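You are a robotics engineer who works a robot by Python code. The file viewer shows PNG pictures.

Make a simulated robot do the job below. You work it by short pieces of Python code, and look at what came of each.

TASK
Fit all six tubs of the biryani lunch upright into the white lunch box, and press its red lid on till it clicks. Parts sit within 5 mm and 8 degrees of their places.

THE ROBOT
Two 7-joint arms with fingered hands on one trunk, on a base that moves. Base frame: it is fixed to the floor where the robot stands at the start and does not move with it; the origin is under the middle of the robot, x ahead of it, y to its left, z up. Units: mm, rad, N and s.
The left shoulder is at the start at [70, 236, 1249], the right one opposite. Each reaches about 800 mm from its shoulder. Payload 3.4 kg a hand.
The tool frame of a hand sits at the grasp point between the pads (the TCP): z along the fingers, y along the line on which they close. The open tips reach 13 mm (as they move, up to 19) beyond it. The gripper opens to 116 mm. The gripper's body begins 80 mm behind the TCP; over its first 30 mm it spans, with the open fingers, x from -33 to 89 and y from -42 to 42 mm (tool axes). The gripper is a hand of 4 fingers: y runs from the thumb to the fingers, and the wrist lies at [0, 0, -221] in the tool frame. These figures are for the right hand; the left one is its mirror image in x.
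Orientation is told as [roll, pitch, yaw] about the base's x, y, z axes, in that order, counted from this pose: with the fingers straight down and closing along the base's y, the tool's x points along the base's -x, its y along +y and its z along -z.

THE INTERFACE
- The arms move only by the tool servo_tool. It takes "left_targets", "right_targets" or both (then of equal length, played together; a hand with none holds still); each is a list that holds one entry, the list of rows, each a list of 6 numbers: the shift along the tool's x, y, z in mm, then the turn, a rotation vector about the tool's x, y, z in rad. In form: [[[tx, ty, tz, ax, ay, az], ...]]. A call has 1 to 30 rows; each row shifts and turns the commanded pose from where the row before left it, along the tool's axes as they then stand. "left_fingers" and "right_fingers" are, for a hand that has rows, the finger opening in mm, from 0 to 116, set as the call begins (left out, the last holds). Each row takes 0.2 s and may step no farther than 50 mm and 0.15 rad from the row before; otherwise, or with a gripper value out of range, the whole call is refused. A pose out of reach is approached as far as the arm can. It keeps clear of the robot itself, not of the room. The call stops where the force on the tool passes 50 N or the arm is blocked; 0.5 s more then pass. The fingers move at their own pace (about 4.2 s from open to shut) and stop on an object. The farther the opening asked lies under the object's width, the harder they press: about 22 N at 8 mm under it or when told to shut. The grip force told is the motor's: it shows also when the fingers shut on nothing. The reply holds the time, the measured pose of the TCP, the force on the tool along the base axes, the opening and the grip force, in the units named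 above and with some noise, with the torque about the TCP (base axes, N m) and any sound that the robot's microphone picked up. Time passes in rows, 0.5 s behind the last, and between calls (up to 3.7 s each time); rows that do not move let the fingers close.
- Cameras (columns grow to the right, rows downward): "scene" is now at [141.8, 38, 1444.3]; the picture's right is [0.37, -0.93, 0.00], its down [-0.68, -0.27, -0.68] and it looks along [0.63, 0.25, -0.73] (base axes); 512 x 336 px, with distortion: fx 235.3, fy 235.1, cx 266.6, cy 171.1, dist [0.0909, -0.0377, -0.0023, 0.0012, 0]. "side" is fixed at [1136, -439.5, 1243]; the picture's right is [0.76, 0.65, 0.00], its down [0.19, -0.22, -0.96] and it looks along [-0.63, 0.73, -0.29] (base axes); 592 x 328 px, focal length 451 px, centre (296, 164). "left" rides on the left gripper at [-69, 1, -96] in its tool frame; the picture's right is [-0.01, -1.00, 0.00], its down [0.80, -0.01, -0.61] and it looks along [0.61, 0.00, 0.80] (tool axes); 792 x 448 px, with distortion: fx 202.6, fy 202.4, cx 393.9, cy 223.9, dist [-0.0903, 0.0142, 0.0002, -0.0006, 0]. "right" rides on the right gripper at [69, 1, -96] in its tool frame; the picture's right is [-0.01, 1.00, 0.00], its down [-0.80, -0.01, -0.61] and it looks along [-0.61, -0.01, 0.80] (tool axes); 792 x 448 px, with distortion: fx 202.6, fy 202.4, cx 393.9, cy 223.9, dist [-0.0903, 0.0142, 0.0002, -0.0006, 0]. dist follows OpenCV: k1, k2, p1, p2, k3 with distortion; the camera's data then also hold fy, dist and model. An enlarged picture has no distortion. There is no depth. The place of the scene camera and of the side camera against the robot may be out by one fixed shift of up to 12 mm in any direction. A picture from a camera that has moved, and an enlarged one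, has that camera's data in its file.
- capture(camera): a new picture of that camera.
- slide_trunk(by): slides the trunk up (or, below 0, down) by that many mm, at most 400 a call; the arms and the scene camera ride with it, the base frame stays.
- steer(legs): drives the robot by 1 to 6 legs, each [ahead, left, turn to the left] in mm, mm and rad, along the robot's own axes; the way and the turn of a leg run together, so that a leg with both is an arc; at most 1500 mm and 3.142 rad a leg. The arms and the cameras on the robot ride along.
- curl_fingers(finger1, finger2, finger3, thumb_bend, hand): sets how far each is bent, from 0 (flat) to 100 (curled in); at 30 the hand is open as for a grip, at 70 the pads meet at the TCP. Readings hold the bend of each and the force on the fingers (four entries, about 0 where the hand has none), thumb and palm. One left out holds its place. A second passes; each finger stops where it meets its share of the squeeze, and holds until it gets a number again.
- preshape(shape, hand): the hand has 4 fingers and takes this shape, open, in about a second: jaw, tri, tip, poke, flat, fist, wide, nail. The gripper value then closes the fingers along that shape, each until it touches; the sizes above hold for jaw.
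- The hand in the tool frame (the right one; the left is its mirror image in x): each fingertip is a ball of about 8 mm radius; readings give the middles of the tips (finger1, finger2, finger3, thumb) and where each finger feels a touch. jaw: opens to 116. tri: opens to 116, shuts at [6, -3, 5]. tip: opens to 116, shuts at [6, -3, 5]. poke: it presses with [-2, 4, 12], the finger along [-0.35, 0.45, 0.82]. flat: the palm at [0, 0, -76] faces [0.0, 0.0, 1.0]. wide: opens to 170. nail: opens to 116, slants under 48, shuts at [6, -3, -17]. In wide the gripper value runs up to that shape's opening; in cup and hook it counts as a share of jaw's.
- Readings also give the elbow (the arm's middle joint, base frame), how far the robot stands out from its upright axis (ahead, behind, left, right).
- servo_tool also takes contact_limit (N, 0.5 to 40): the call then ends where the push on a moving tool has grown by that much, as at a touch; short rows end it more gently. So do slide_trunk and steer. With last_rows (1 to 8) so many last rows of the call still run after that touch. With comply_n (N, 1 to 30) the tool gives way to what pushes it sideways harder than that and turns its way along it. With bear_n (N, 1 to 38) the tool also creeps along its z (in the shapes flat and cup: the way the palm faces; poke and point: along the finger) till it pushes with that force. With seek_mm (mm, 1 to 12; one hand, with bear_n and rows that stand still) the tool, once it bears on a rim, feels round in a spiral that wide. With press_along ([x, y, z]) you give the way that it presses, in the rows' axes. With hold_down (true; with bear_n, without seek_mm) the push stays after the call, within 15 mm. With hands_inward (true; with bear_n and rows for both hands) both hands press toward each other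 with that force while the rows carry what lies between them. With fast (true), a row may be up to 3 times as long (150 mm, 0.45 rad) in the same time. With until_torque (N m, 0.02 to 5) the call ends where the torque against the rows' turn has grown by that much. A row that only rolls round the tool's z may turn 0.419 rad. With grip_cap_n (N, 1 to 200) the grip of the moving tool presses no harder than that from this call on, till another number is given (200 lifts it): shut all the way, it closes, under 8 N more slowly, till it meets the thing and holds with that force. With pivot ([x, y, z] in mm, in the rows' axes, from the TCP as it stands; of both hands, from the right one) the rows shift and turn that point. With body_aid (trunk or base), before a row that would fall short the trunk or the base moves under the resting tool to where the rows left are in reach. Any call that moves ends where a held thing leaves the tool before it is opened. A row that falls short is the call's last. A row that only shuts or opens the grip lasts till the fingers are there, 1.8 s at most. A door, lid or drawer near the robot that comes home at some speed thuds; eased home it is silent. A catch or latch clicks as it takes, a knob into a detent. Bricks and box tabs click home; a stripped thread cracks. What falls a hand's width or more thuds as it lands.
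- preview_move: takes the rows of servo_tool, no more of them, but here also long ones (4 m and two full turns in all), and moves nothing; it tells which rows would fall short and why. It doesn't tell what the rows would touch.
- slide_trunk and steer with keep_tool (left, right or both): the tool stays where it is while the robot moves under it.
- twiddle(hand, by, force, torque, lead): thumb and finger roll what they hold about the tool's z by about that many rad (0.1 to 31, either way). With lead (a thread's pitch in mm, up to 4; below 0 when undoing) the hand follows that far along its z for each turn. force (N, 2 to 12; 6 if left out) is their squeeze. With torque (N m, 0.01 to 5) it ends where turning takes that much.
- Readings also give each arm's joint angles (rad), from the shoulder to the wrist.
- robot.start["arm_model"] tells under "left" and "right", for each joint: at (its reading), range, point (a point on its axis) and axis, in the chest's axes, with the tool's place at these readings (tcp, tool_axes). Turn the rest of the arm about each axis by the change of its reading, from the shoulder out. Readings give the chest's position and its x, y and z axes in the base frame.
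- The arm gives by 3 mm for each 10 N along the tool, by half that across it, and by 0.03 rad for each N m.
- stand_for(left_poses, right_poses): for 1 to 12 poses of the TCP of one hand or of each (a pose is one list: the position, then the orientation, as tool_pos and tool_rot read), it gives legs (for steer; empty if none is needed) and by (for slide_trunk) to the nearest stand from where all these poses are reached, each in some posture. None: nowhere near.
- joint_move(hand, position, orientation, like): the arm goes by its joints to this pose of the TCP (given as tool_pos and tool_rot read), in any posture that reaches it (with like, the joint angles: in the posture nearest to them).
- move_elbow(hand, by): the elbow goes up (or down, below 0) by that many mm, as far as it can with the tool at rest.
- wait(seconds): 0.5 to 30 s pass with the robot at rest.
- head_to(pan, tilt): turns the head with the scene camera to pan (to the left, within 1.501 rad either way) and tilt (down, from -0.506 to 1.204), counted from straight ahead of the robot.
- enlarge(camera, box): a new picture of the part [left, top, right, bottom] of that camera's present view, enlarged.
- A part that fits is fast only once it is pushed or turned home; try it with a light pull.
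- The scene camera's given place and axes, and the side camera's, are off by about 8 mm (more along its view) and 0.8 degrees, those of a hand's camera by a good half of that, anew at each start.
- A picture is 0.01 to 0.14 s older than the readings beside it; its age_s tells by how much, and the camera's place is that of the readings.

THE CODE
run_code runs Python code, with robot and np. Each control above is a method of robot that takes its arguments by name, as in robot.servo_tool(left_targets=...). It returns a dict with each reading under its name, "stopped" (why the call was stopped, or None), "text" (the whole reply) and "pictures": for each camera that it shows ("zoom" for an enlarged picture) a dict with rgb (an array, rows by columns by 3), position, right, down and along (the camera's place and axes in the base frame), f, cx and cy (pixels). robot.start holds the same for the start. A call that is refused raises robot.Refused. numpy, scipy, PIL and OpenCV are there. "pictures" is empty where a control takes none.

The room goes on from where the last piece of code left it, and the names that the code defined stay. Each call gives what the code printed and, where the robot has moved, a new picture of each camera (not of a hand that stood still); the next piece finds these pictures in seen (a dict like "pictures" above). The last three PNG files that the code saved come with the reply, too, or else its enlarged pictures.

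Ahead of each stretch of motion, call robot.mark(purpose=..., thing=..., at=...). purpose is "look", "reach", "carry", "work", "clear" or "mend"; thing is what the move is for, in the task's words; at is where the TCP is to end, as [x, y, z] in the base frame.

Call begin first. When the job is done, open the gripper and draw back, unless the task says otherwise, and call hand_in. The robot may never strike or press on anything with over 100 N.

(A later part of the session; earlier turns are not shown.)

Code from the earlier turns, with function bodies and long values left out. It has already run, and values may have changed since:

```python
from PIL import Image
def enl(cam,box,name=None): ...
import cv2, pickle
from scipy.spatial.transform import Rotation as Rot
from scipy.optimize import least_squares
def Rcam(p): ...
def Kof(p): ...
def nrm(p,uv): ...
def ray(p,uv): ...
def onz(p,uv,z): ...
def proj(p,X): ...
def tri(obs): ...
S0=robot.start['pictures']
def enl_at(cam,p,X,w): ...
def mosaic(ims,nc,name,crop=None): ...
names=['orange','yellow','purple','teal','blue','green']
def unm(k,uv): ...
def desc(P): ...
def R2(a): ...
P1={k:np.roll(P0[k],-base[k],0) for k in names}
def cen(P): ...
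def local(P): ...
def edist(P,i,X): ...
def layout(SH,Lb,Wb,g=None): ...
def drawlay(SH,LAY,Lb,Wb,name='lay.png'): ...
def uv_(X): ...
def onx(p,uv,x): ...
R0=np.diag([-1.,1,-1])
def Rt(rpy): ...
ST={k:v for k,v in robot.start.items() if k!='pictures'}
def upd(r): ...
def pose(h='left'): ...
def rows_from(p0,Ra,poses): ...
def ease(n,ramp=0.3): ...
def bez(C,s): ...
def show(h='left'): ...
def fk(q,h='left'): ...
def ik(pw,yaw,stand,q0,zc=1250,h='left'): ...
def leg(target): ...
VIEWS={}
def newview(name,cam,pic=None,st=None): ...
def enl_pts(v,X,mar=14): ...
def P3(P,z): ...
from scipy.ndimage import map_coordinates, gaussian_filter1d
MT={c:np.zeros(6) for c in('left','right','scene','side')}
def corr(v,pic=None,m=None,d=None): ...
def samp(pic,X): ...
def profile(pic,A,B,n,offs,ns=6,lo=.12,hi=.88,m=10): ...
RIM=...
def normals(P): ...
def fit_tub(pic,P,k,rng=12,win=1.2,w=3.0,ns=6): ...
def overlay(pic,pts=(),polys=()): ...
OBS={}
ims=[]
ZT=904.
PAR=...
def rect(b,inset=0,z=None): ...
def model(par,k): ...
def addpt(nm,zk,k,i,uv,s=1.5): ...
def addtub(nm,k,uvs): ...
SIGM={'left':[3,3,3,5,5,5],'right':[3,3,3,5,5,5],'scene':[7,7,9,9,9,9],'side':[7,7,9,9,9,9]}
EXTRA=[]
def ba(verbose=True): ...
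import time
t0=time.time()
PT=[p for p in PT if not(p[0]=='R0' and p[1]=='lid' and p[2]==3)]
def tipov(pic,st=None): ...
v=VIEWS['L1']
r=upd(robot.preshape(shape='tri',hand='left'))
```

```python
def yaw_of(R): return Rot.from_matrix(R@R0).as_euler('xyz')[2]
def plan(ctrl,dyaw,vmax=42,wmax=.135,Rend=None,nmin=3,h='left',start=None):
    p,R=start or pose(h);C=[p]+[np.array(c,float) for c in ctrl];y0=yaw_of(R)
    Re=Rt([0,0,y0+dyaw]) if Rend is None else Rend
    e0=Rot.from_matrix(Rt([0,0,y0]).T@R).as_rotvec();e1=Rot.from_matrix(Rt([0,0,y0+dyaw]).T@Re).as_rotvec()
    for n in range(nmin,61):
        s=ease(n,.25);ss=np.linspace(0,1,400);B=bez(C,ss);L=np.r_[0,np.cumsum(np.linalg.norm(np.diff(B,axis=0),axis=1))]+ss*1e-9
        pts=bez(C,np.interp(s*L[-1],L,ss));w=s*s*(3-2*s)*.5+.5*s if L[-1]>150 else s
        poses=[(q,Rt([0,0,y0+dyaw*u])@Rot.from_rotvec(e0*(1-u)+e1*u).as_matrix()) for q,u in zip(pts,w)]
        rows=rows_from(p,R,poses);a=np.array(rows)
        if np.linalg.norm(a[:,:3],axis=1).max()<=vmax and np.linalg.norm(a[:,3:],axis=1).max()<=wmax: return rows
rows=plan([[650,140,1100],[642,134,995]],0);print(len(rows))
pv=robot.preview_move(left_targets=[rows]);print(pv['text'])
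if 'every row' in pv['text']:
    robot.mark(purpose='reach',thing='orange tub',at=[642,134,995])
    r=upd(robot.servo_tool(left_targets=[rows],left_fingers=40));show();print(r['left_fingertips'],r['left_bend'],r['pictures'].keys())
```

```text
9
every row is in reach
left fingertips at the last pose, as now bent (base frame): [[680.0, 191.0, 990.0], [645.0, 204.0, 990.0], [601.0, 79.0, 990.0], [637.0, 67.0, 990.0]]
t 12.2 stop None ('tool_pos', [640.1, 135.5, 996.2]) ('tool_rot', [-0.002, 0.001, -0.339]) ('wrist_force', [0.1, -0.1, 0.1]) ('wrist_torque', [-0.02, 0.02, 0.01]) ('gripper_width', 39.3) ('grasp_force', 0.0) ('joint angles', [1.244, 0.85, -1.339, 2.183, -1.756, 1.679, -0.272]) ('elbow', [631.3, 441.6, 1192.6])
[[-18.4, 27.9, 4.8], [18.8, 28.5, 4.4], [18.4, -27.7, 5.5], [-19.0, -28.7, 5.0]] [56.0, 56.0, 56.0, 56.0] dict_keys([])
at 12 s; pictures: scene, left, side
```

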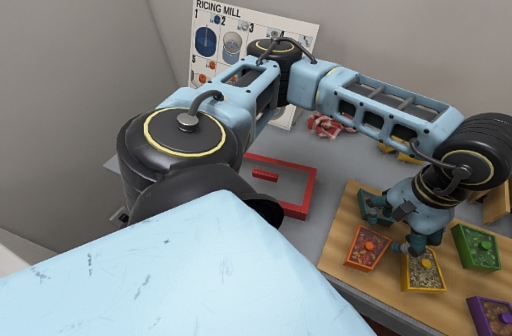

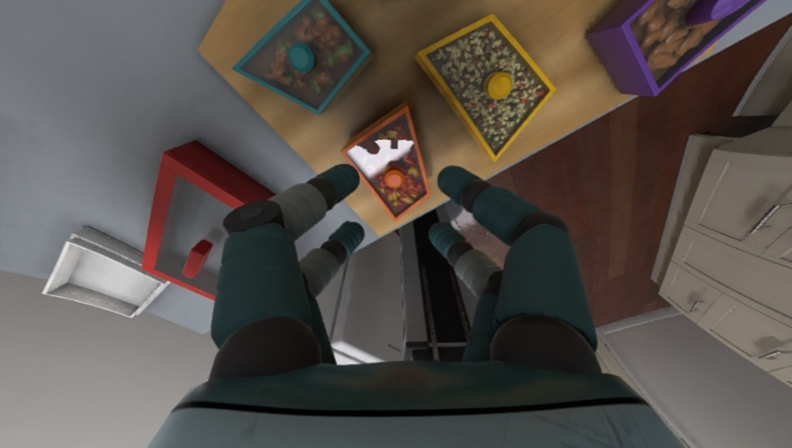

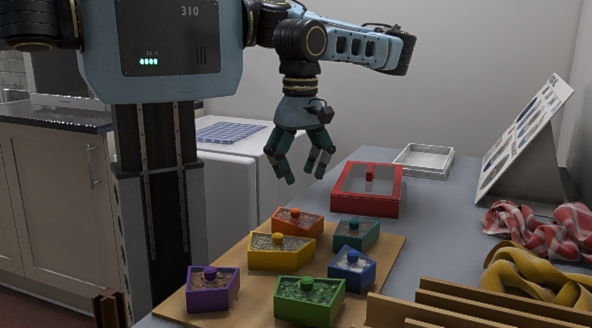

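```python
print(ST['left_shape'])
v=newview('L2','left',seen['left'])
for k in ['orange','teal','yellow','box','lid']: v['z'][k]=enl_pts(v,model(PAR,k))
v['z']['tips']=enl('left',[290,150,500,270])
Image.fromarray(tipov(corr(v,v['z']['tips']))).save('a.png')
d=newview('D2','side',seen['side']);d['z']['tips']=enl('side',[245,130,355,192]);d['d']=VIEWS['D0']['d']
s=newview('S2','scene',seen['scene']);s['z']['tips']=enl('scene',[355,205,455,270]);s['d']=VIEWS['S1']['d']
rr=newview('R2','right');p,R=pose();rr['z']['tips']=enl_pts(rr,p+np.array(ST['left_fingertips'])@R.T);rr['d']=VIEWS['R1']['d']
mosaic([tipov(corr(x,x['z']['tips'])) for x in (d,s,rr)]+[overlay(corr(v,v['z']['box']),polys=[model(PAR,'box')])],2,'b.png')
ims=[]
for k in ['orange','teal','yellow']:
    pic=corr(v,v['z'][k]);o,dd=fit_tub(pic,model(PAR,k),k,rng=8);OBS['L2',k]=o;print(k,dd,len(o));ims.append(overlay(pic,o))
mosaic(ims+[overlay(corr(v,v['z']['lid']),polys=[model(PAR,'lid')])],2,'m.png')
```

```text
tri
orange [0.6 1.8 0. ] 24
teal [0.8 1.6 0. ] 24
yellow [0.8 1.8 0. ] 24
at 12 s; pictures: a.png, b.png, m.png
```

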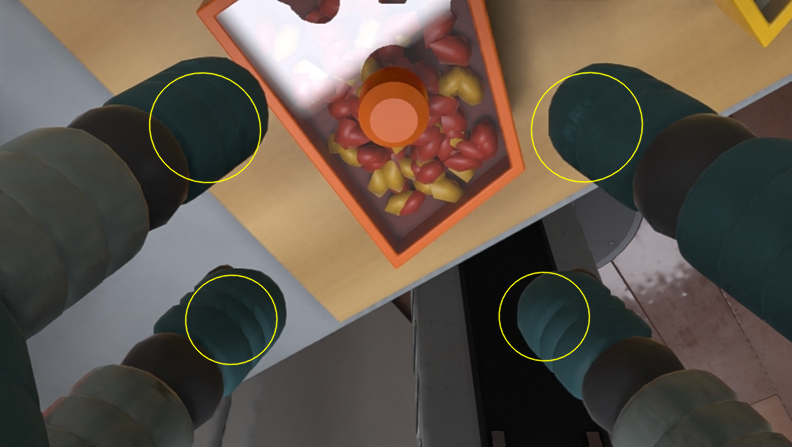

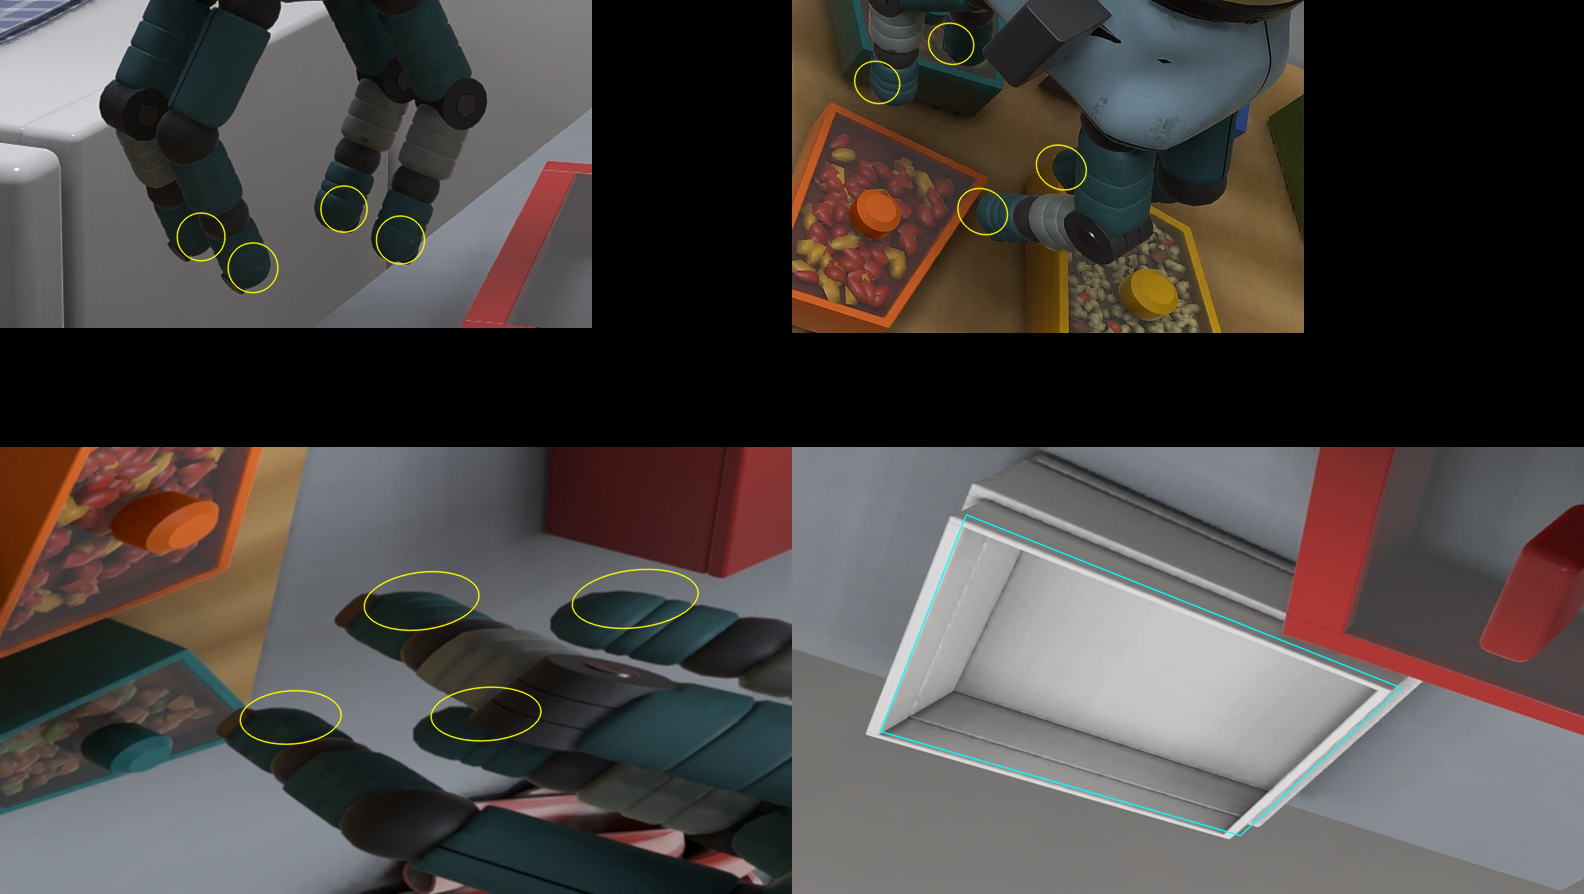

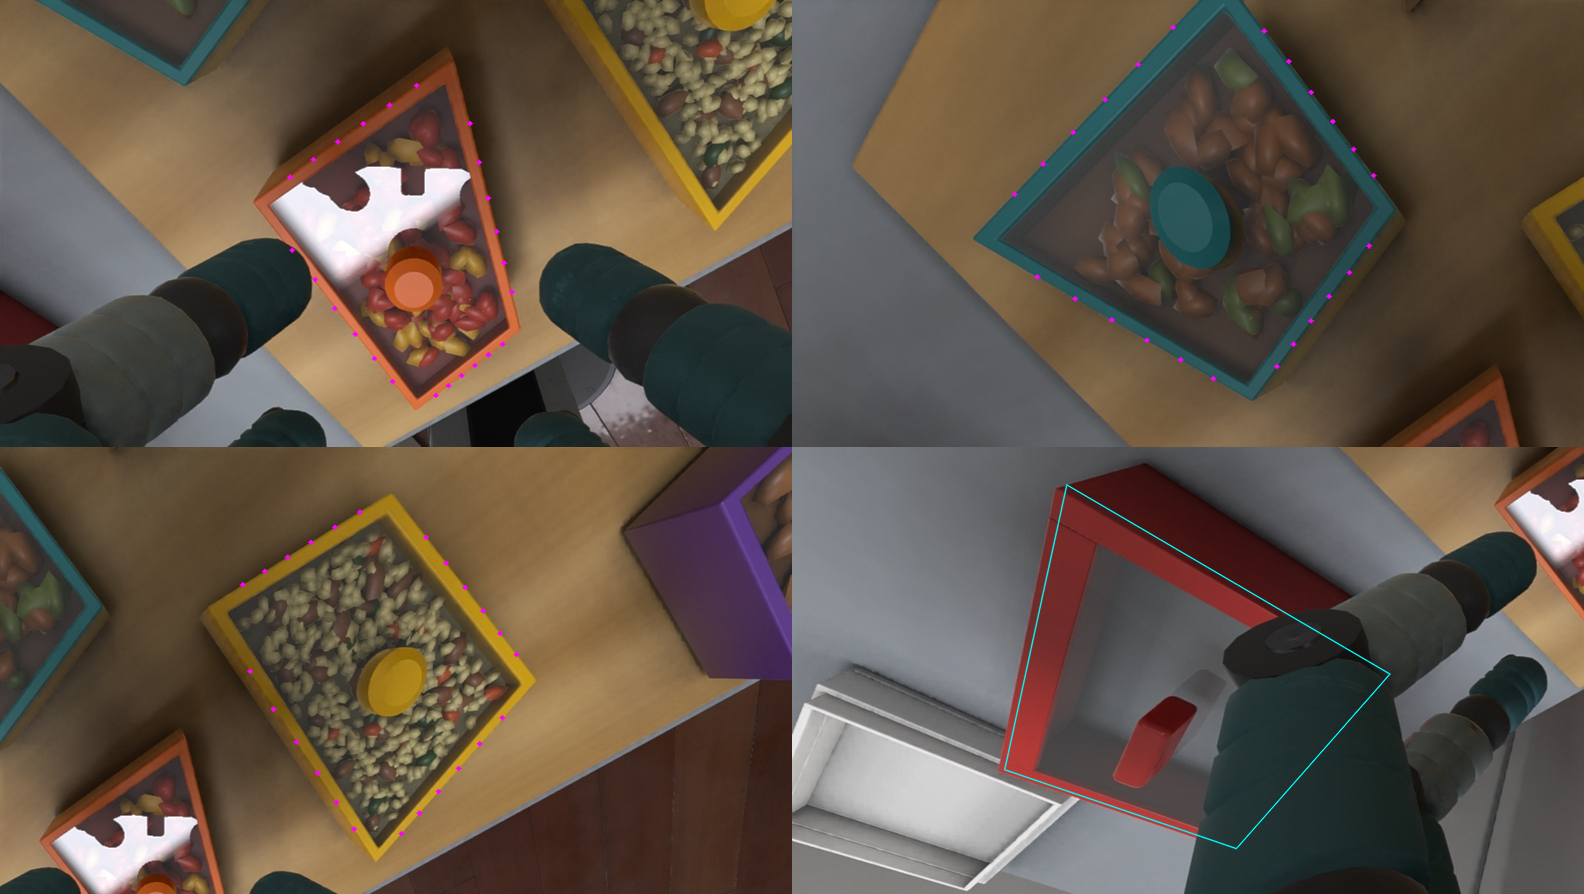

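```python
FIX={}
_model=model
def model(par,k):
    return FIX[k] if k in FIX else _model(par,k)
v=VIEWS['L2'];p,R=pose()
print('cam in tool',R.T@(v['pic']['position']-p),[ (Rt(VIEWS[n]['st']['left_tool_rot']).T@(VIEWS[n]['pic']['position']-VIEWS[n]['st']['left_tool_pos'])) for n in ('L1',)], Rt(robot.start['left_tool_rot']).T@(S0['left']['position']-robot.start['left_tool_pos']))
RCT=Rt(robot.start['left_tool_rot']).T@Rcam(S0['left']);PCT=Rt(robot.start['left_tool_rot']).T@(S0['left']['position']-robot.start['left_tool_pos'])
print(Rot.from_matrix(RCT.T@R.T@Rcam(v['pic'])).as_rotvec()*1000)
FIX['tips2']=p+np.array([[-19,28,5],[19,28,5],[19,-28,5],[-19,-28,5]])@R.T
for i,uv in enumerate([(218,107),(245,308),(559,312),(600,113)]): addpt('L2','tips','tips2',i,uv,6)
for i,uv in enumerate([(401,242),(338,211),(193,240),(250,268)]): addpt('D2','tips','tips2',i,uv,3)
for i,uv in enumerate([(101,85),(173,47),(205,214),(281,171)]): addpt('S2','tips','tips2',i,uv,4)
for i,uv in enumerate([(465,732),(605,618),(410,617),(282,732)]): addpt('R2','tips','tips2',i,uv,8)
for i,uv in enumerate([(950,516),(866,735),(1229-0,838),(1391,689)]): addpt('L2','box','box',i,np.array(uv)-[792,447],2)
for i,uv in enumerate([(1056,489),(999,771)]): addpt('L2','lid','lid',i,np.array(uv)-[792,447],1.5)
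PT=[({'D2':'D0'}.get(p[0],p[0]),)+p[1:] for p in PT]
for nm,ks in (('S2',['orange','green']),('R2',['orange','yellow','blue'])):
    w=VIEWS[nm]
    for k in ks:
        w['z'][k]=enl_pts(w,model(PAR,k));o,dd=fit_tub(corr(w,w['z'][k]),model(PAR,k),k,rng=8);OBS[nm,k]=o;print(nm,k,dd,len(o))
ba()
for k in names: print(k,*desc(model(PAR,k)),cen(model(PAR,k)))
mosaic([tipov(corr(VIEWS[x],VIEWS[x]['z']['tips'])) for x in ('L2','D2','S2','R2')],2,'b.png')
```

```text
cam in tool [-68.08   2.53 -96.77] [array([-69.18,   1.13, -95.87])] [-68.71   1.21 -95.74]
[-1.08  0.56  0.29]
S2 orange [0. 0. 0.] 24
S2 green [-0.2  0.   0. ] 24
R2 orange [ 1.4 -1.   0. ] 24
R2 yellow [ 1.2 -1.   0. ] 24
R2 blue [ 1.6 -0.8  0. ] 24
zt [902.3] +- [0.56]
box [568.73 752.06   1.89 247.5  132.25 885.19   3.5 ] +- [1.44 1.76 0.   1.4  0.52 0.96 2.  ]
lid [593.28 430.9    2.06 257.01 142.55 901.07] +- [0.8  0.79 0.   0.87 0.56 0.68]
mleft [ -3.17   1.82  10.22  -9.39  25.6  -18.71] +- [0.54 0.57 0.72 2.1  1.88 1.96]
mright [ -1.47 -36.75   3.89  26.38   3.45 -72.3 ] +- [1.43 1.36 1.27 2.68 2.07 2.28]
mscene [ -5.35   4.15   1.39   3.97 -19.49 -21.38] +- [1.57 1.61 1.7  2.39 2.64 2.33]
mside [ 14.23   3.46  10.87  -3.35 -26.86  -5.91] +- [2.27 1.94 2.86 2.81 3.17 3.22]
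dD0 [ 0.65  0.16  0.3  -0.26 -2.07 -0.46] +- [1.47 1.47 1.48 2.41 2.41 2.41]
dL1 [-0.16  0.59  0.82 -3.85  0.18 -0.93] +- [0.33 0.33 0.32 1.27 1.15 1.12]
dL2 [ 0.12 -0.57 -0.68  3.    2.13 -0.75] +- [0.33 0.33 0.32 1.29 1.15 1.14]
dR0 [  2.98  34.43  -2.1  -30.46   7.58  46.05] +- [1.25 1.17 1.18 2.19 1.86 2.07]
dR1 [-0.09  0.05  0.1  -0.3  -1.47  0.54] +- [0.34 0.35 0.34 1.5  1.11 1.5 ]
dR2 [ -0.1   -2.43   0.07  13.64  -0.95 -23.63] +- [0.34 0.35 0.34 1.47 1.12 1.43]
dS0 [ 4.02  0.07  1.38  0.1   1.94 -0.82] +- [1.14 1.14 1.15 1.79 1.75 1.57]
dS1 [-2.68  0.59  0.16  0.34 -0.5  -0.91] +- [1.03 1.13 1.1  1.82 1.74 1.57]
dS2 [-1.59 -0.47 -1.51 -0.14 -2.95  0.07] +- [1.05 1.18 1.17 1.99 1.84 1.6 ]
{'R0 orange': 0.36, 'R0 yellow': 0.11, 'R0 purple': 0.08, 'R0 teal': 0.54, 'R0 blue': 0.17, 'R0 green': 0.19, 'S0 orange': 0.22, 'S0 yellow': 0.1, 'S0 purple': 0.08, 'S0 teal': 0.11, 'S0 blue': 0.14, 'S0 green': 0.16, 'L1 orange': 0.15, 'L1 yellow': 0.15, 'L1 teal': 0.31, 'S1 orange': 0.06, 'S1 yellow': 0.12, 'S1 teal': 0.11, 'S1 blue': 0.14, 'S1 green': 0.17, 'R1 orange': 52.49, 'R1 yellow': 53.08, 'R1 teal': 57.22, 'R1 blue': 57.81, 'L2 orange': 0.27, 'L2 teal': 0.39, 'L2 yellow': 0.13, 'S2 orange': 0.14, 'S2 green': 0.05, 'R2 orange': 67.23, 'R2 yellow': 65.25, 'R2 blue': 73.15, 'D0 box 0': 0.01, 'D0 box 1': 0.61, 'D0 box 2': 0.51, 'D0 box 3': 0.75, 'D0 lid 0': 1.5, 'D0 lid 1': 0.74, 'D0 lid 2': 0.91, 'D0 lid 3': 0.98, 'L1 lid 0': 1.04, 'L1 lid 1': 0.59, 'L1 lid 2': 0.74, 'L1 lid 3': 0.37, 'L1 box 0': 0.47, 'L1 box 1': 0.78, 'L1 box 3': 1.08, 'R0 box 0': 2.19, 'R0 box 3': 3.22, 'R0 lid 1': 1.19, 'R0 lid 2': 1.04, 'S0 lid 0': 0.34, 'S0 lid 1': 0.36, 'S0 lid 3': 0.43, 'D0 teal 0': 0.81, 'D0 teal 3': 0.8, 'D0 teal 2': 0.96, 'D0 teal 1': 0.34, 'D0 blue 2': 0.27, 'D0 blue 1': 0.47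, 'D0 blue 0': 0.47, 'D0 blue 3': 1.02, 'D0 green 1': 0.86, 'D0 green 0': 0.25, 'D0 green 3': 0.57, 'D0 green 2': 0.89, 'L2 tips2 0': 2.03, 'L2 tips2 1': 1.27, 'L2 tips2 2': 0.43, 'L2 tips2 3': 1.73, 'D0 tips2 0': 0.75, 'D0 tips2 1': 1.45, 'D0 tips2 2': 2.09, 'D0 tips2 3': 0.79, 'S2 tips2 0': 16.57, 'S2 tips2 1': 13.06, 'S2 tips2 2': 1.26, 'S2 tips2 3': 1.86, 'R2 tips2 0': 8.45, 'R2 tips2 1': 6.66, 'R2 tips2 2': 8.01, 'R2 tips2 3': 9.87, 'L2 box 0': 0.24, 'L2 box 1': 0.35, 'L2 box 2': 0.69, 'L2 box 3': 0.68, 'L2 lid 0': 1.11, 'L2 lid 1': 0.36}
orange [95.13 51.37 87.03 70.92] [ 89.89  78.28 115.43  76.4 ] 5391.844266887929 [624.07 142.9 ]
yellow [114.89  73.19  77.43  56.21] [ 71.62  72.89  94.73 120.77] 5888.230610975548 [668.2   46.08]
purple [55.62 56.31 74.55 69.33] [ 89.79 108.09  84.14  77.97] 4015.861673437419 [677.45 -93.44]
teal [62.08 49.24 86.05 72.94] [106.95  90.25 103.56  59.24] 4225.444160692925 [729.36 178.95]
blue [45.05 69.61 75.89 51.83] [100.5  106.47  61.51  91.52] 3469.2699922649117 [792.15  81.28]
green [92.94 51.56 75.23 69.74] [ 73.87  90.07 101.76  94.3 ] 5011.8766737250735 [795.5  -21.08]
at 12 s; pictures: b.png
```

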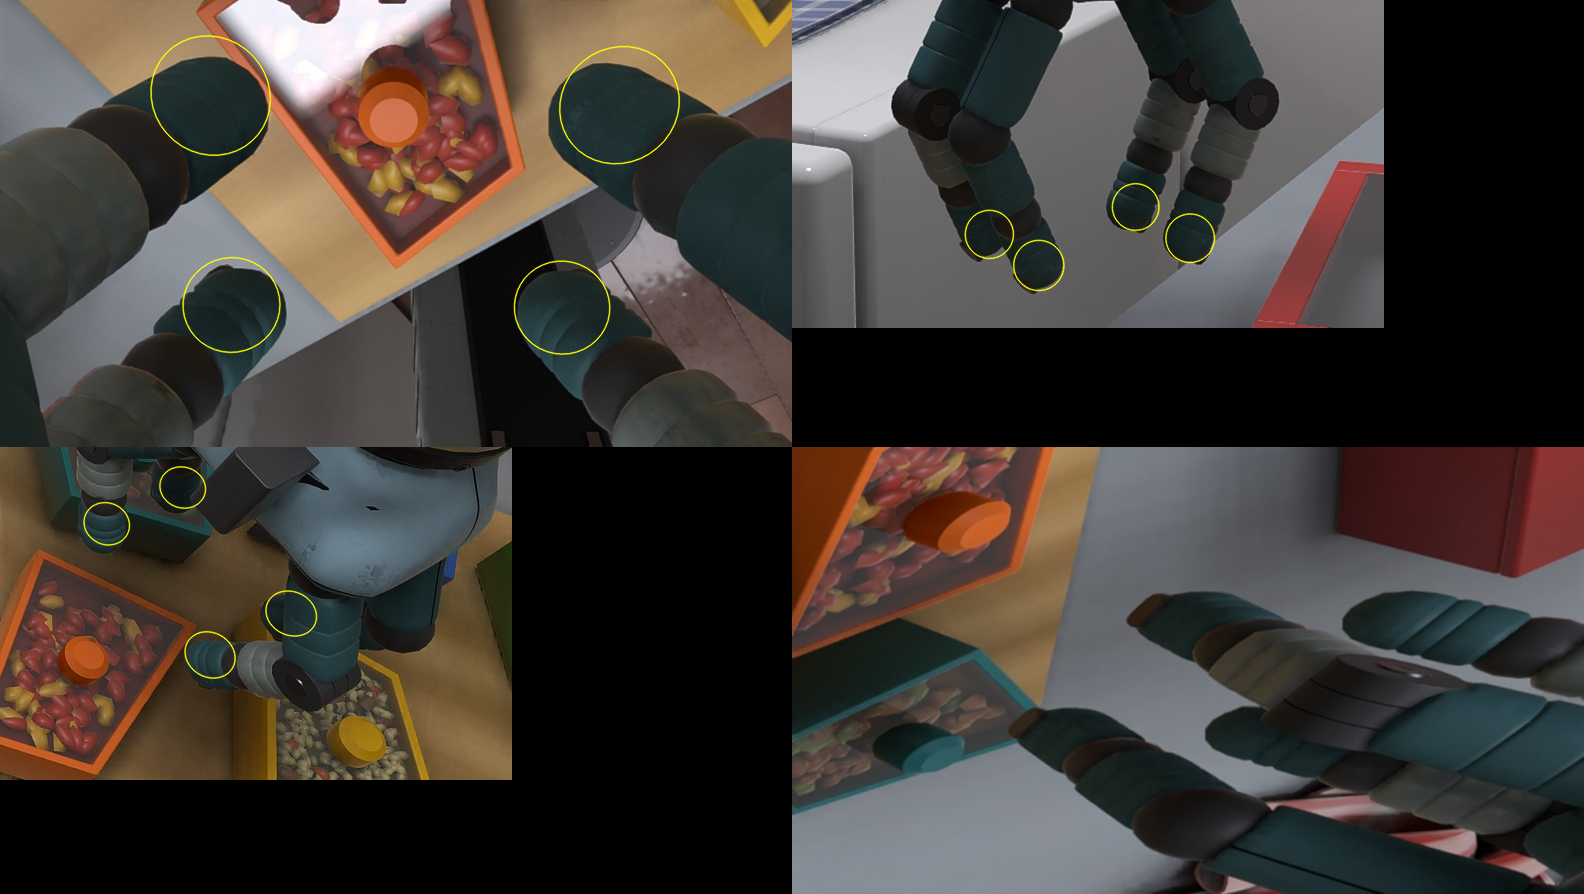

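```python
PCT=np.array([-68.9,1.2,-95.8])
def toolpose(pic):
    R=Rcam(pic)@RCT.T;return np.array(pic['position'])-R@PCT,R
p,R=toolpose(VIEWS['L2']['pic']);print(p,ST['left_tool_pos'])
TIP40=np.array([[-19,28,5],[19,28,5],[19,-28,5],[-19,-28,5]])
FIX['tips2']=p+TIP40@R.T
for c in MT: MT[c]=np.zeros(6)
MT['scene']=np.array([-7.68,-2.99,3.4,4.01,0.73,1.4]);MT['right']=np.array([1.02,4.53,0.15,-0.83,-5.87,0.36]);MT['side']=np.array([-7.57,1.18,3.6,-5.12,-0.56,-3.05]);MT['left']=np.array([1.43,-0.53,2.35,-0.68,5.86,-0.37])
for w in VIEWS.values(): w['d']=np.zeros(6)
for k in names: PAR[k]=(P1[k]+[4,-1]).ravel()
PAR['zt'][:]=906
from scipy.optimize import linear_sum_assignment as lsa
PT=[q for q in PT if not(q[1]=='tips2' and q[0] in('S2','R2'))]
for nm,uvs,s_ in (('S2',[(101,85),(173,47),(205,214),(281,171)],4),('R2',[(465,732-447),(605,618-447),(410,617-447),(282,732-447)],8)):
    pr=proj(corr(VIEWS[nm],VIEWS[nm]['z']['tips']),FIX['tips2']);a,b=lsa(np.linalg.norm(pr[:,None]-np.array(uvs)[None],axis=2))
    for i,j in zip(a,b): addpt(nm,'tips','tips2',int(i),uvs[j],s_)
ba()
for k in names: print(k,*desc(model(PAR,k)),cen(model(PAR,k)))
```

```text
[639.65 137.   997.25] [640.1, 135.5, 996.2]
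zt [906.06] +- [0.49]
box [588.05 751.54   1.86 246.16 131.77 890.9    3.5 ] +- [1.28 1.66 0.   1.36 0.5  0.89 2.  ]
lid [604.02 431.86   2.04 256.36 142.1  905.85] +- [0.73 0.75 0.   0.83 0.53 0.62]
mleft [-2.18  2.4   5.15 -1.35  7.48 -1.78] +- [0.52 0.55 0.68 1.96 1.72 1.82]
mright [ 6.21  1.89  0.19 -0.59 -3.25 -1.64] +- [1.04 1.07 1.1  1.37 1.65 1.79]
mscene [-11.74  -2.89   5.3    5.23  -1.43  -0.3 ] +- [1.34 1.49 1.51 2.19 2.34 2.19]
mside [-4.08  1.65 10.24 -2.57 -2.21 -2.63] +- [2.16 1.9  2.58 2.79 3.05 3.16]
dD0 [-0.19  0.08  0.28 -0.2  -0.17 -0.2 ] +- [1.47 1.47 1.48 2.41 2.41 2.41]
dL1 [-0.26  0.04  0.02 -0.06 -0.72 -0.81] +- [0.32 0.33 0.32 1.26 1.14 1.12]
dL2 [ 0.23 -0.01  0.05 -0.06  1.39  0.65] +- [0.32 0.32 0.31 1.28 1.14 1.13]
dR0 [-0.07  0.18 -0.27 -0.67 -0.15  1.55] +- [0.95 0.91 0.92 1.5  1.52 1.35]
dR1 [-0.05  0.07  0.01 -0.94 -0.8  -0.1 ] +- [0.33 0.33 0.34 1.07 1.04 1.06]
dR2 [ 0.14 -0.05  0.01  1.13  0.56 -0.6 ] +- [0.33 0.33 0.34 1.07 1.05 1.08]
dS0 [-0.2   0.81 -0.38 -0.46  0.11 -0.49] +- [1.1  1.11 1.1  1.76 1.71 1.54]
dS1 [-0.07 -0.4   0.24  0.46 -0.23  0.29] +- [1.01 1.11 1.08 1.79 1.71 1.56]
dS2 [-0.27 -0.54  0.29  0.4   0.01  0.17] +- [1.03 1.17 1.15 1.98 1.82 1.58]
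{'R0 orange': 0.04, 'R0 yellow': 0.07, 'R0 purple': 0.06, 'R0 teal': 0.1, 'R0 blue': 0.08, 'R0 green': 0.08, 'S0 orange': 0.09, 'S0 yellow': 0.05, 'S0 purple': 0.04, 'S0 teal': 0.07, 'S0 blue': 0.06, 'S0 green': 0.11, 'L1 orange': 0.07, 'L1 yellow': 0.17, 'L1 teal': 0.12, 'S1 orange': 0.08, 'S1 yellow': 0.08, 'S1 teal': 0.06, 'S1 blue': 0.05, 'S1 green': 0.13, 'R1 orange': 0.19, 'R1 yellow': 0.09, 'R1 teal': 0.1, 'R1 blue': 0.07, 'L2 orange': 0.21, 'L2 teal': 0.21, 'L2 yellow': 0.15, 'S2 orange': 0.05, 'S2 green': 0.04, 'R2 orange': 0.21, 'R2 yellow': 0.14, 'R2 blue': 0.05, 'D0 box 0': 0.2, 'D0 box 1': 0.03, 'D0 box 2': 0.37, 'D0 box 3': 0.5, 'D0 lid 0': 1.18, 'D0 lid 1': 0.49, 'D0 lid 2': 0.33, 'D0 lid 3': 0.23, 'L1 lid 0': 0.52, 'L1 lid 1': 0.84, 'L1 lid 2': 0.24, 'L1 lid 3': 0.19, 'L1 box 0': 0.27, 'L1 box 1': 0.34, 'L1 box 3': 0.52, 'R0 box 0': 1.85, 'R0 box 3': 1.99, 'R0 lid 1': 0.46, 'R0 lid 2': 0.66, 'S0 lid 0': 0.17, 'S0 lid 1': 0.42, 'S0 lid 3': 0.31, 'D0 teal 0': 1.22, 'D0 teal 3': 0.38, 'D0 teal 2': 0.96, 'D0 teal 1': 0.25, 'D0 blue 2': 0.1, 'D0 blue 1': 0.1, 'D0 blue 0': 0.14, 'D0 blue 3': 0.59, 'D0 green 1': 0.37, 'D0 green 0': 0.24, 'D0 green 3': 0.35, 'D0 green 2': 0.1, 'L2 tips2 0': 0.75, 'L2 tips2 1': 0.51, 'L2 tips2 2': 0.08, 'L2 tips2 3': 0.17, 'D0 tips2 0': 0.87, 'D0 tips2 1': 0.14, 'D0 tips2 2': 0.98, 'D0 tips2 3': 0.22, 'L2 box 0': 0.26, 'L2 box 1': 0.04, 'L2 box 2': 0.41, 'L2 box 3': 0.28, 'L2 lid 0': 0.9, 'L2 lid 1': 0.39, 'S2 tips2 0': 0.47, 'S2 tips2 1': 0.69, 'S2 tips2 2': 0.26, 'S2 tips2 3': 0.53, 'R2 tips2 0': 0.45, 'R2 tips2 1': 0.42, 'R2 tips2 2': 0.69, 'R2 tips2 3': 0.89}
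orange [94.86 51.35 86.82 70.81] [ 90.09  78.07 115.64  76.21] 5368.168396890313 [627.17 143.64]
yellow [114.54  73.15  77.71  55.89] [ 71.99  73.    94.51 120.5 ] 5877.577298600334 [668.61  45.66]
purple [55.36 56.07 74.42 68.82] [ 90.04 108.05  83.98  77.93] 3980.033519409062 [673.48 -93.61]
teal [62.29 49.36 85.85 72.9 ] [106.83  89.99 103.77  59.41] 4231.329905062259 [733.26 176.52]
blue [44.31 69.58 76.4  51.61] [102.26 106.14  61.46  90.13] 3452.600166456723 [793.07  77.33]
green [92.75 51.44 75.01 69.58] [ 73.88  89.98 101.88  94.27] 4987.753855534436 [793.53 -24.81]
at 12 s; pictures: none, as the robot has not moved
```

```python
def circ(c,r,z,n=24): th=np.linspace(0,2*np.pi,n,endpoint=False);return np.c_[c[0]+r*np.cos(th),c[1]+r*np.sin(th),np.full(n,z)]
def cropat(pic,X,half_mm=16,size=260):
    uv=proj(pic,X)[0];depth=(np.array(X)-pic['position'])@pic['along'];hp=half_mm*pic['f']/depth;s=size/(2*hp)
    q=dict(pic);q['rgb']=cv2.warpAffine(pic['rgb'],np.array([[s,0,size/2-s*uv[0]],[0,s,size/2-s*uv[1]]]),(size,size),flags=cv2.INTER_CUBIC)
    q['f']=pic['f']*s;q['cx']=(pic['cx']-uv[0])*s+size/2;q['cy']=(pic['cy']-uv[1])*s+size/2;return q
ims=[];zt=PAR['zt'][0]
for nm in('R0','S1','D0','L2'):
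    for k in names:
        w=VIEWS[nm] if k in VIEWS[nm]['z'] else VIEWS['S0'];c=cen(model(PAR,k));q=cropat(corr(w,w['z'][k]),[*c,zt+8])
        ims.append(overlay(q,polys=[circ(c,6.5,zt+16),circ(c,9,zt+13.5),circ(c,9,zt+2.5)]))
mosaic(ims,6,'m.png')
b=PAR['box']
mosaic([overlay(corr(VIEWS[n],VIEWS[n]['z']['box']),polys=[rect(b,3.5),rect(b,3.5,b[5]-22)]) for n in('L2','D0')],2,'b.png')
```

```text
at 12 s; pictures: m.png, b.png
```

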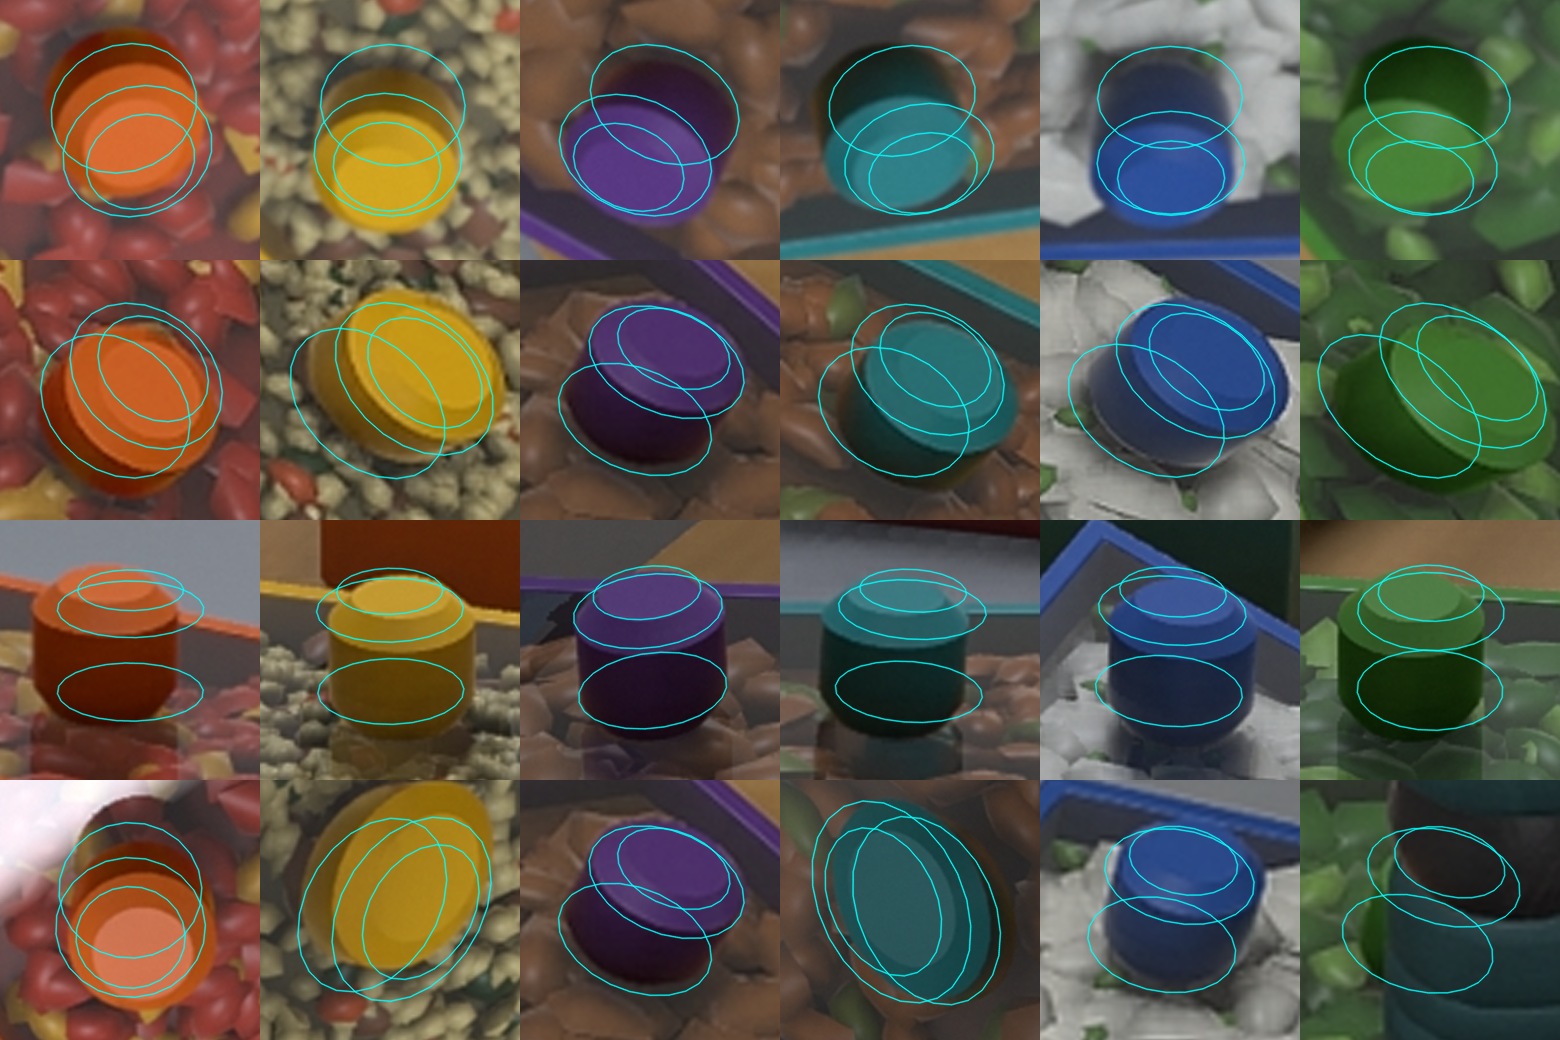

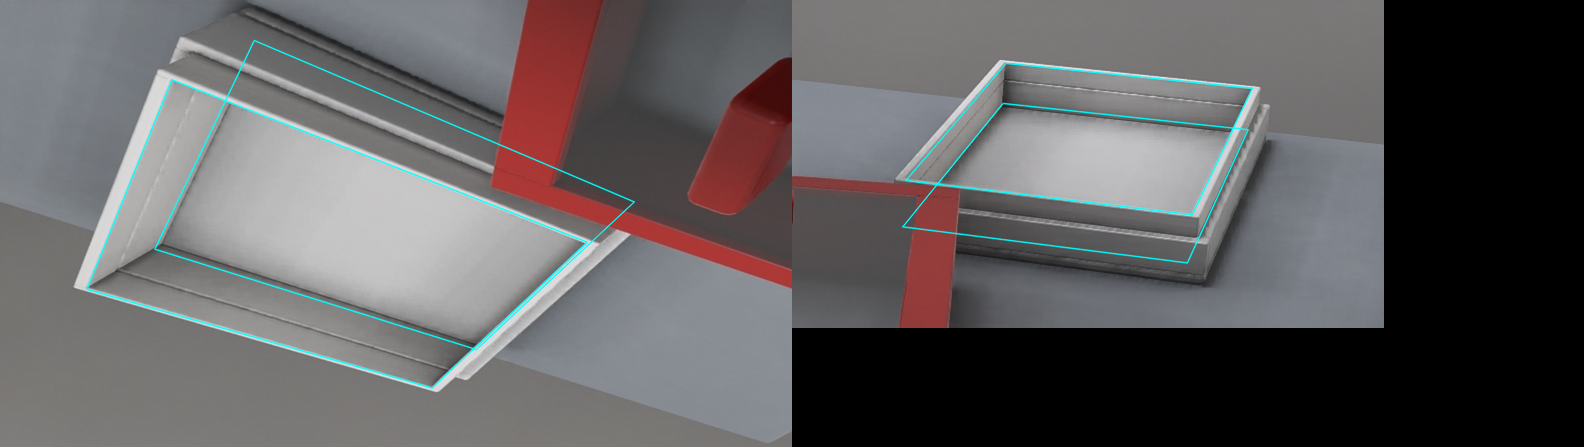

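```python
ko={'R0':[(133,147),(125,183),(116,177),(131,167),(123,189),(104,167)],'S1':[(152,129),(178,97),(154,87),(162,115),(180,96),(203,140)],'D0':[(105,63),(142,79),(130,75),(113,74),(144,79),(111,74)],'L2':[(141,175),(178,90),None,(130,120),None,None]}
KN={}
for i,k in enumerate(names):
    ob=[];c=cen(model(PAR,k))
    for nm in ko:
        if ko[nm][i]:
            w=VIEWS[nm] if k in VIEWS[nm]['z'] else VIEWS['S0'];ob.append((cropat(corr(w,w['z'][k]),[*c,zt+8]),ko[nm][i]))
    X,e=tri(ob);print(k,X,np.array(e),X[:2]-c,model(PAR,k).mean(0)[:2]-c)
    KN[k]=(X[:2]-c)@R2(local(model(PAR,k))[2])
def knob(k):
    S,c,a=local(model(PAR,k));return c+R2(a)@KN[k]
def here():
    return toolpose(robot.capture(camera='left')['pictures']['left'])
print(here()[0],knob('orange'))
```

```text
orange [624.64 142.54 922.58] [0.23 0.15 0.46 0.57] [-2.53 -1.1 ] [-2.49 -1.  ]
yellow [671.71  44.76 922.01] [0.79 0.4  0.22 1.18] [ 3.1 -0.9] [ 3.19 -0.5 ]
purple [674.45 -93.53 921.87] [0.7  0.49 0.28] [0.97 0.08] [ 1.88 -0.36]
teal [732.24 174.39 921.82] [0.65 0.46 0.36 0.98] [-1.02 -2.14] [-0.5  -2.47]
blue [795.13  76.44 921.97] [0.05 0.17 0.22] [ 2.07 -0.89] [ 2.61 -1.11]
green [791.68 -27.2  922.09] [0.75 1.19 0.54] [-1.84 -2.39] [-1.3  -1.88]
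[639.65 137.   997.25] [624.64 142.54]
at 12 s; pictures: none, as the robot has not moved
```

```python
def knob(k): return model(PAR,k).mean(0)[:2]
PIN=np.array([-19.,0,5])
def tcp_for(xy,zball,yaw): return np.r_[xy,zball]-Rt([0,0,yaw])@PIN
def go(ctrl,dyaw=0,vmax=42,Rend=None,nmin=3,still=0,**kw):
    rows=plan(ctrl,dyaw,vmax=vmax,Rend=Rend,nmin=nmin,start=here())+[[0.]*6]*still
    pv=robot.preview_move(left_targets=[rows])
    if 'every row' not in pv['text']: print(pv['text']); raise RuntimeError('reach')
    r=upd(robot.servo_tool(left_targets=[rows],**kw));show();print(len(rows),'rows',[l for l in r['text'].split('\n') if not l.startswith(('left_','right_','t:','trunk','robot x','stands','chest','head'))]);return r
yaw=-.339;T=tcp_for(knob('orange'),zt+9.5,yaw);print(T)
robot.mark(purpose='reach',thing='orange tub',at=list(T))
r=go([T+[0,0,40],T],0,vmax=14)
print(here()[0],r['left_finger forces'])
def sidezoom(w=100):
    d={'cam':'side','pic':S0['side'],'d':VIEWS['D0']['d']};p,R=here()
    return corr(d,enl_at('side',corr(d),p+R@PIN,w))
mosaic([sidezoom()['rgb'],enl('left',[300,130,490,240])['rgb']],2,'a.png')
```

```text
[606.77 148.96 920.56]
t 14.4 stop None ('tool_pos', [609.0, 144.1, 930.9]) ('tool_rot', [-0.025, -0.024, -0.338]) ('wrist_force', [0.5, -0.6, 32.5]) ('wrist_torque', [-1.03, -0.15, 0.04]) ('gripper_width', 40.3) ('grasp_force', 0.1) ('joint angles', [1.096, 0.902, -1.45, 2.265, -1.976, 1.531, -0.223]) ('elbow', [612.3, 455.2, 1164.8])
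8 rows ["left joints allow a turn about the tool's z of: [2.793, -3.491]"]
[608.45 145.47 930.41] [0.1, 0.1, 0.0, 0.0, 32.0, 0.0]
at 14 s; pictures: scene, left, side, a.png
```

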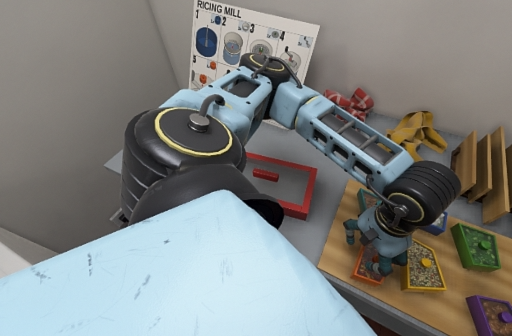

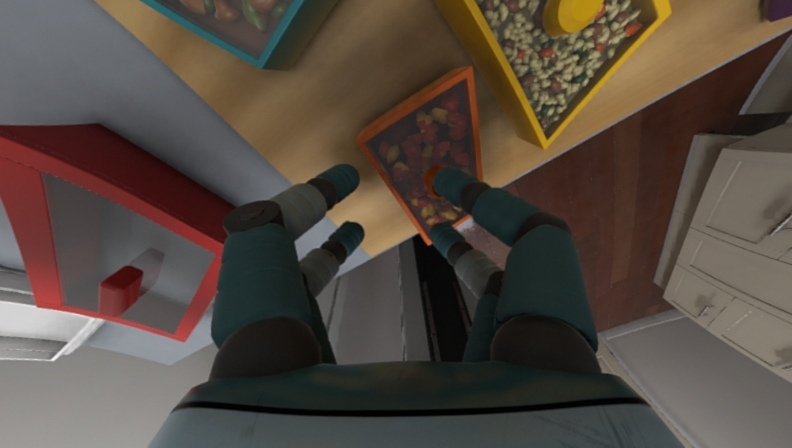

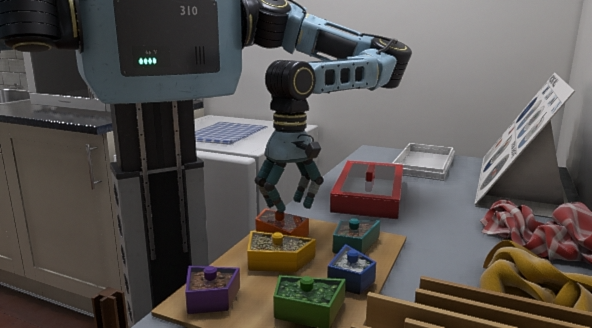

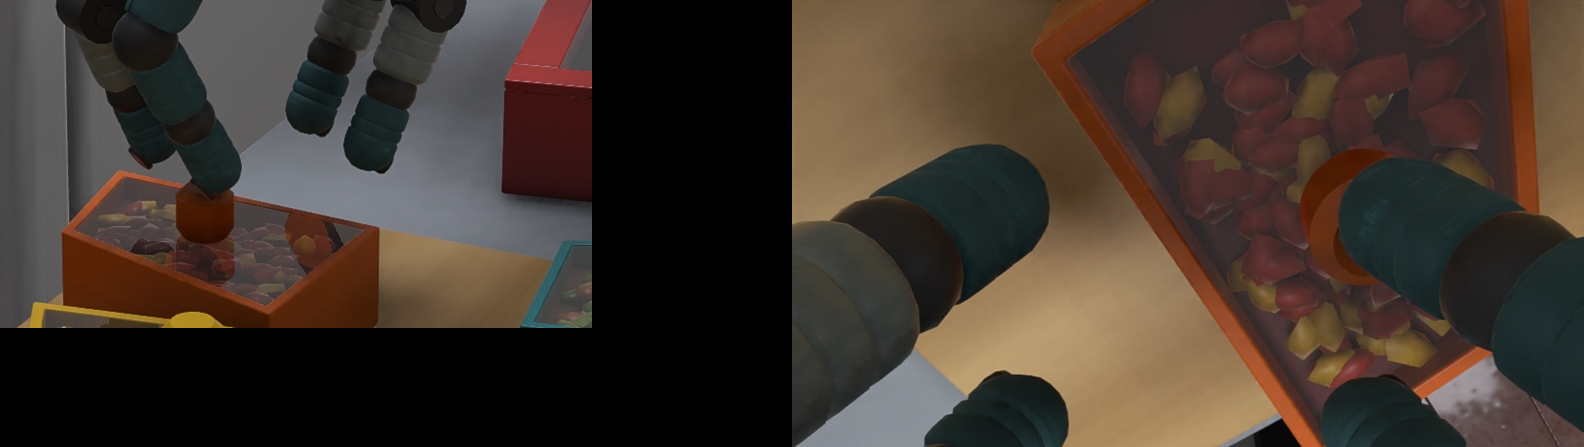

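```python
print(r['text'])
v=newview('L3','left',seen['left']);s=newview('S3','scene',seen['scene']);s['d']=VIEWS['S2']['d']
print(onz(corr(v),[(357,136),(472,65),(429,246)],zt),model(PAR,'orange'))
ims=[]
for k in ['yellow','teal','green']:
    s['z'][k]=enl_pts(s,model(PAR,k));pic=corr(s,s['z'][k]);o,dd=fit_tub(pic,model(PAR,k),k,rng=8);print(k,dd,len(o));ims.append(overlay(pic,o,[model(PAR,j) for j in names]))
ims.append(tipov(sidezoom(150)))
ims.append(overlay(corr(v),polys=[model(PAR,j) for j in ('orange','yellow','teal','lid')]))
mosaic(ims,2,'m.png')
```

```text
t: 14.4
left_tool_pos: [609.0, 144.1, 930.9]
left_tool_rot: [-0.025, -0.024, -0.338]
left_wrist_force: [0.5, -0.6, 32.5]
left_wrist_torque: [-1.03, -0.15, 0.04]
left_gripper_width: 40.3
left_grasp_force: 0.1
left_shape: tri
left_bend: [56.0, 56.0, 56.0, 55.0]
left_finger forces: [0.1, 0.1, 0.0, 0.0, 32.0, 0.0]
left_fingertips: [[-18.4, 27.9, 4.8], [18.8, 28.5, 4.4], [18.4, -27.7, 5.5], [-17.3, -26.1, 3.1]]
left_touch: [-, -, -, [-14.0, -28.0, 12.5]]
left_joint angles: [1.096, 0.902, -1.45, 2.265, -1.976, 1.531, -0.223]
left_elbow: [612.3, 455.2, 1164.8]
right_tool_pos: [381.8, -338.0, 1165.9]
right_tool_rot: [0.002, 0.001, -0.338]
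right_wrist_force: [0.0, -0.3, -0.7]
right_wrist_torque: [0.01, -0.02, 0.01]
right_gripper_width: 115.9
right_grasp_force: 0.1
right_shape: jaw
right_bend: [30.0, 30.0, 30.0, 30.0]
right_finger forces: [0.1, 0.0, 0.0, 0.1, 0.1, 0.0]
right_fingertips: [[19.2, 65.7, 4.5], [-19.2, 65.8, 5.5], [-18.7, -65.8, 4.2], [18.6, -66.1, 4.7]]
right_joint angles: [1.852, 1.766, -1.314, 2.253, -1.258, 2.014, 2.121]
right_elbow: [112.2, -366.2, 1249.7]
left joints allow a turn about the tool's z of: [2.793, -3.491]
trunk travel left (down, up): [-755.0, 185.0]
robot x, y, heading: [240.4, 131.2, -0.338]
stands out: [433.0, 263.0, 495.0, 576.0]
chest position: [240.4, 128.1, 1248.4]
chest axes: [[0.943, -0.3328, 0.0009], [0.3328, 0.943, 0.0017], [-0.0014, -0.0013, 1.0]]
head pan, tilt: [1.098, 0.949]
[[649.79 154.94 906.06]
 [663.4   88.33 906.06]
 [555.21 135.51 906.06]] [[661.16 182.49 906.06]
 [568.9  160.41 906.06]
 [590.93 114.02 906.06]
 [677.75 113.65 906.06]]
yellow [-0.4  0.4  0. ] 21
teal [-0.2  0.   0. ] 15
green [0.  0.2 0. ] 24
at 14 s; pictures: m.png
```

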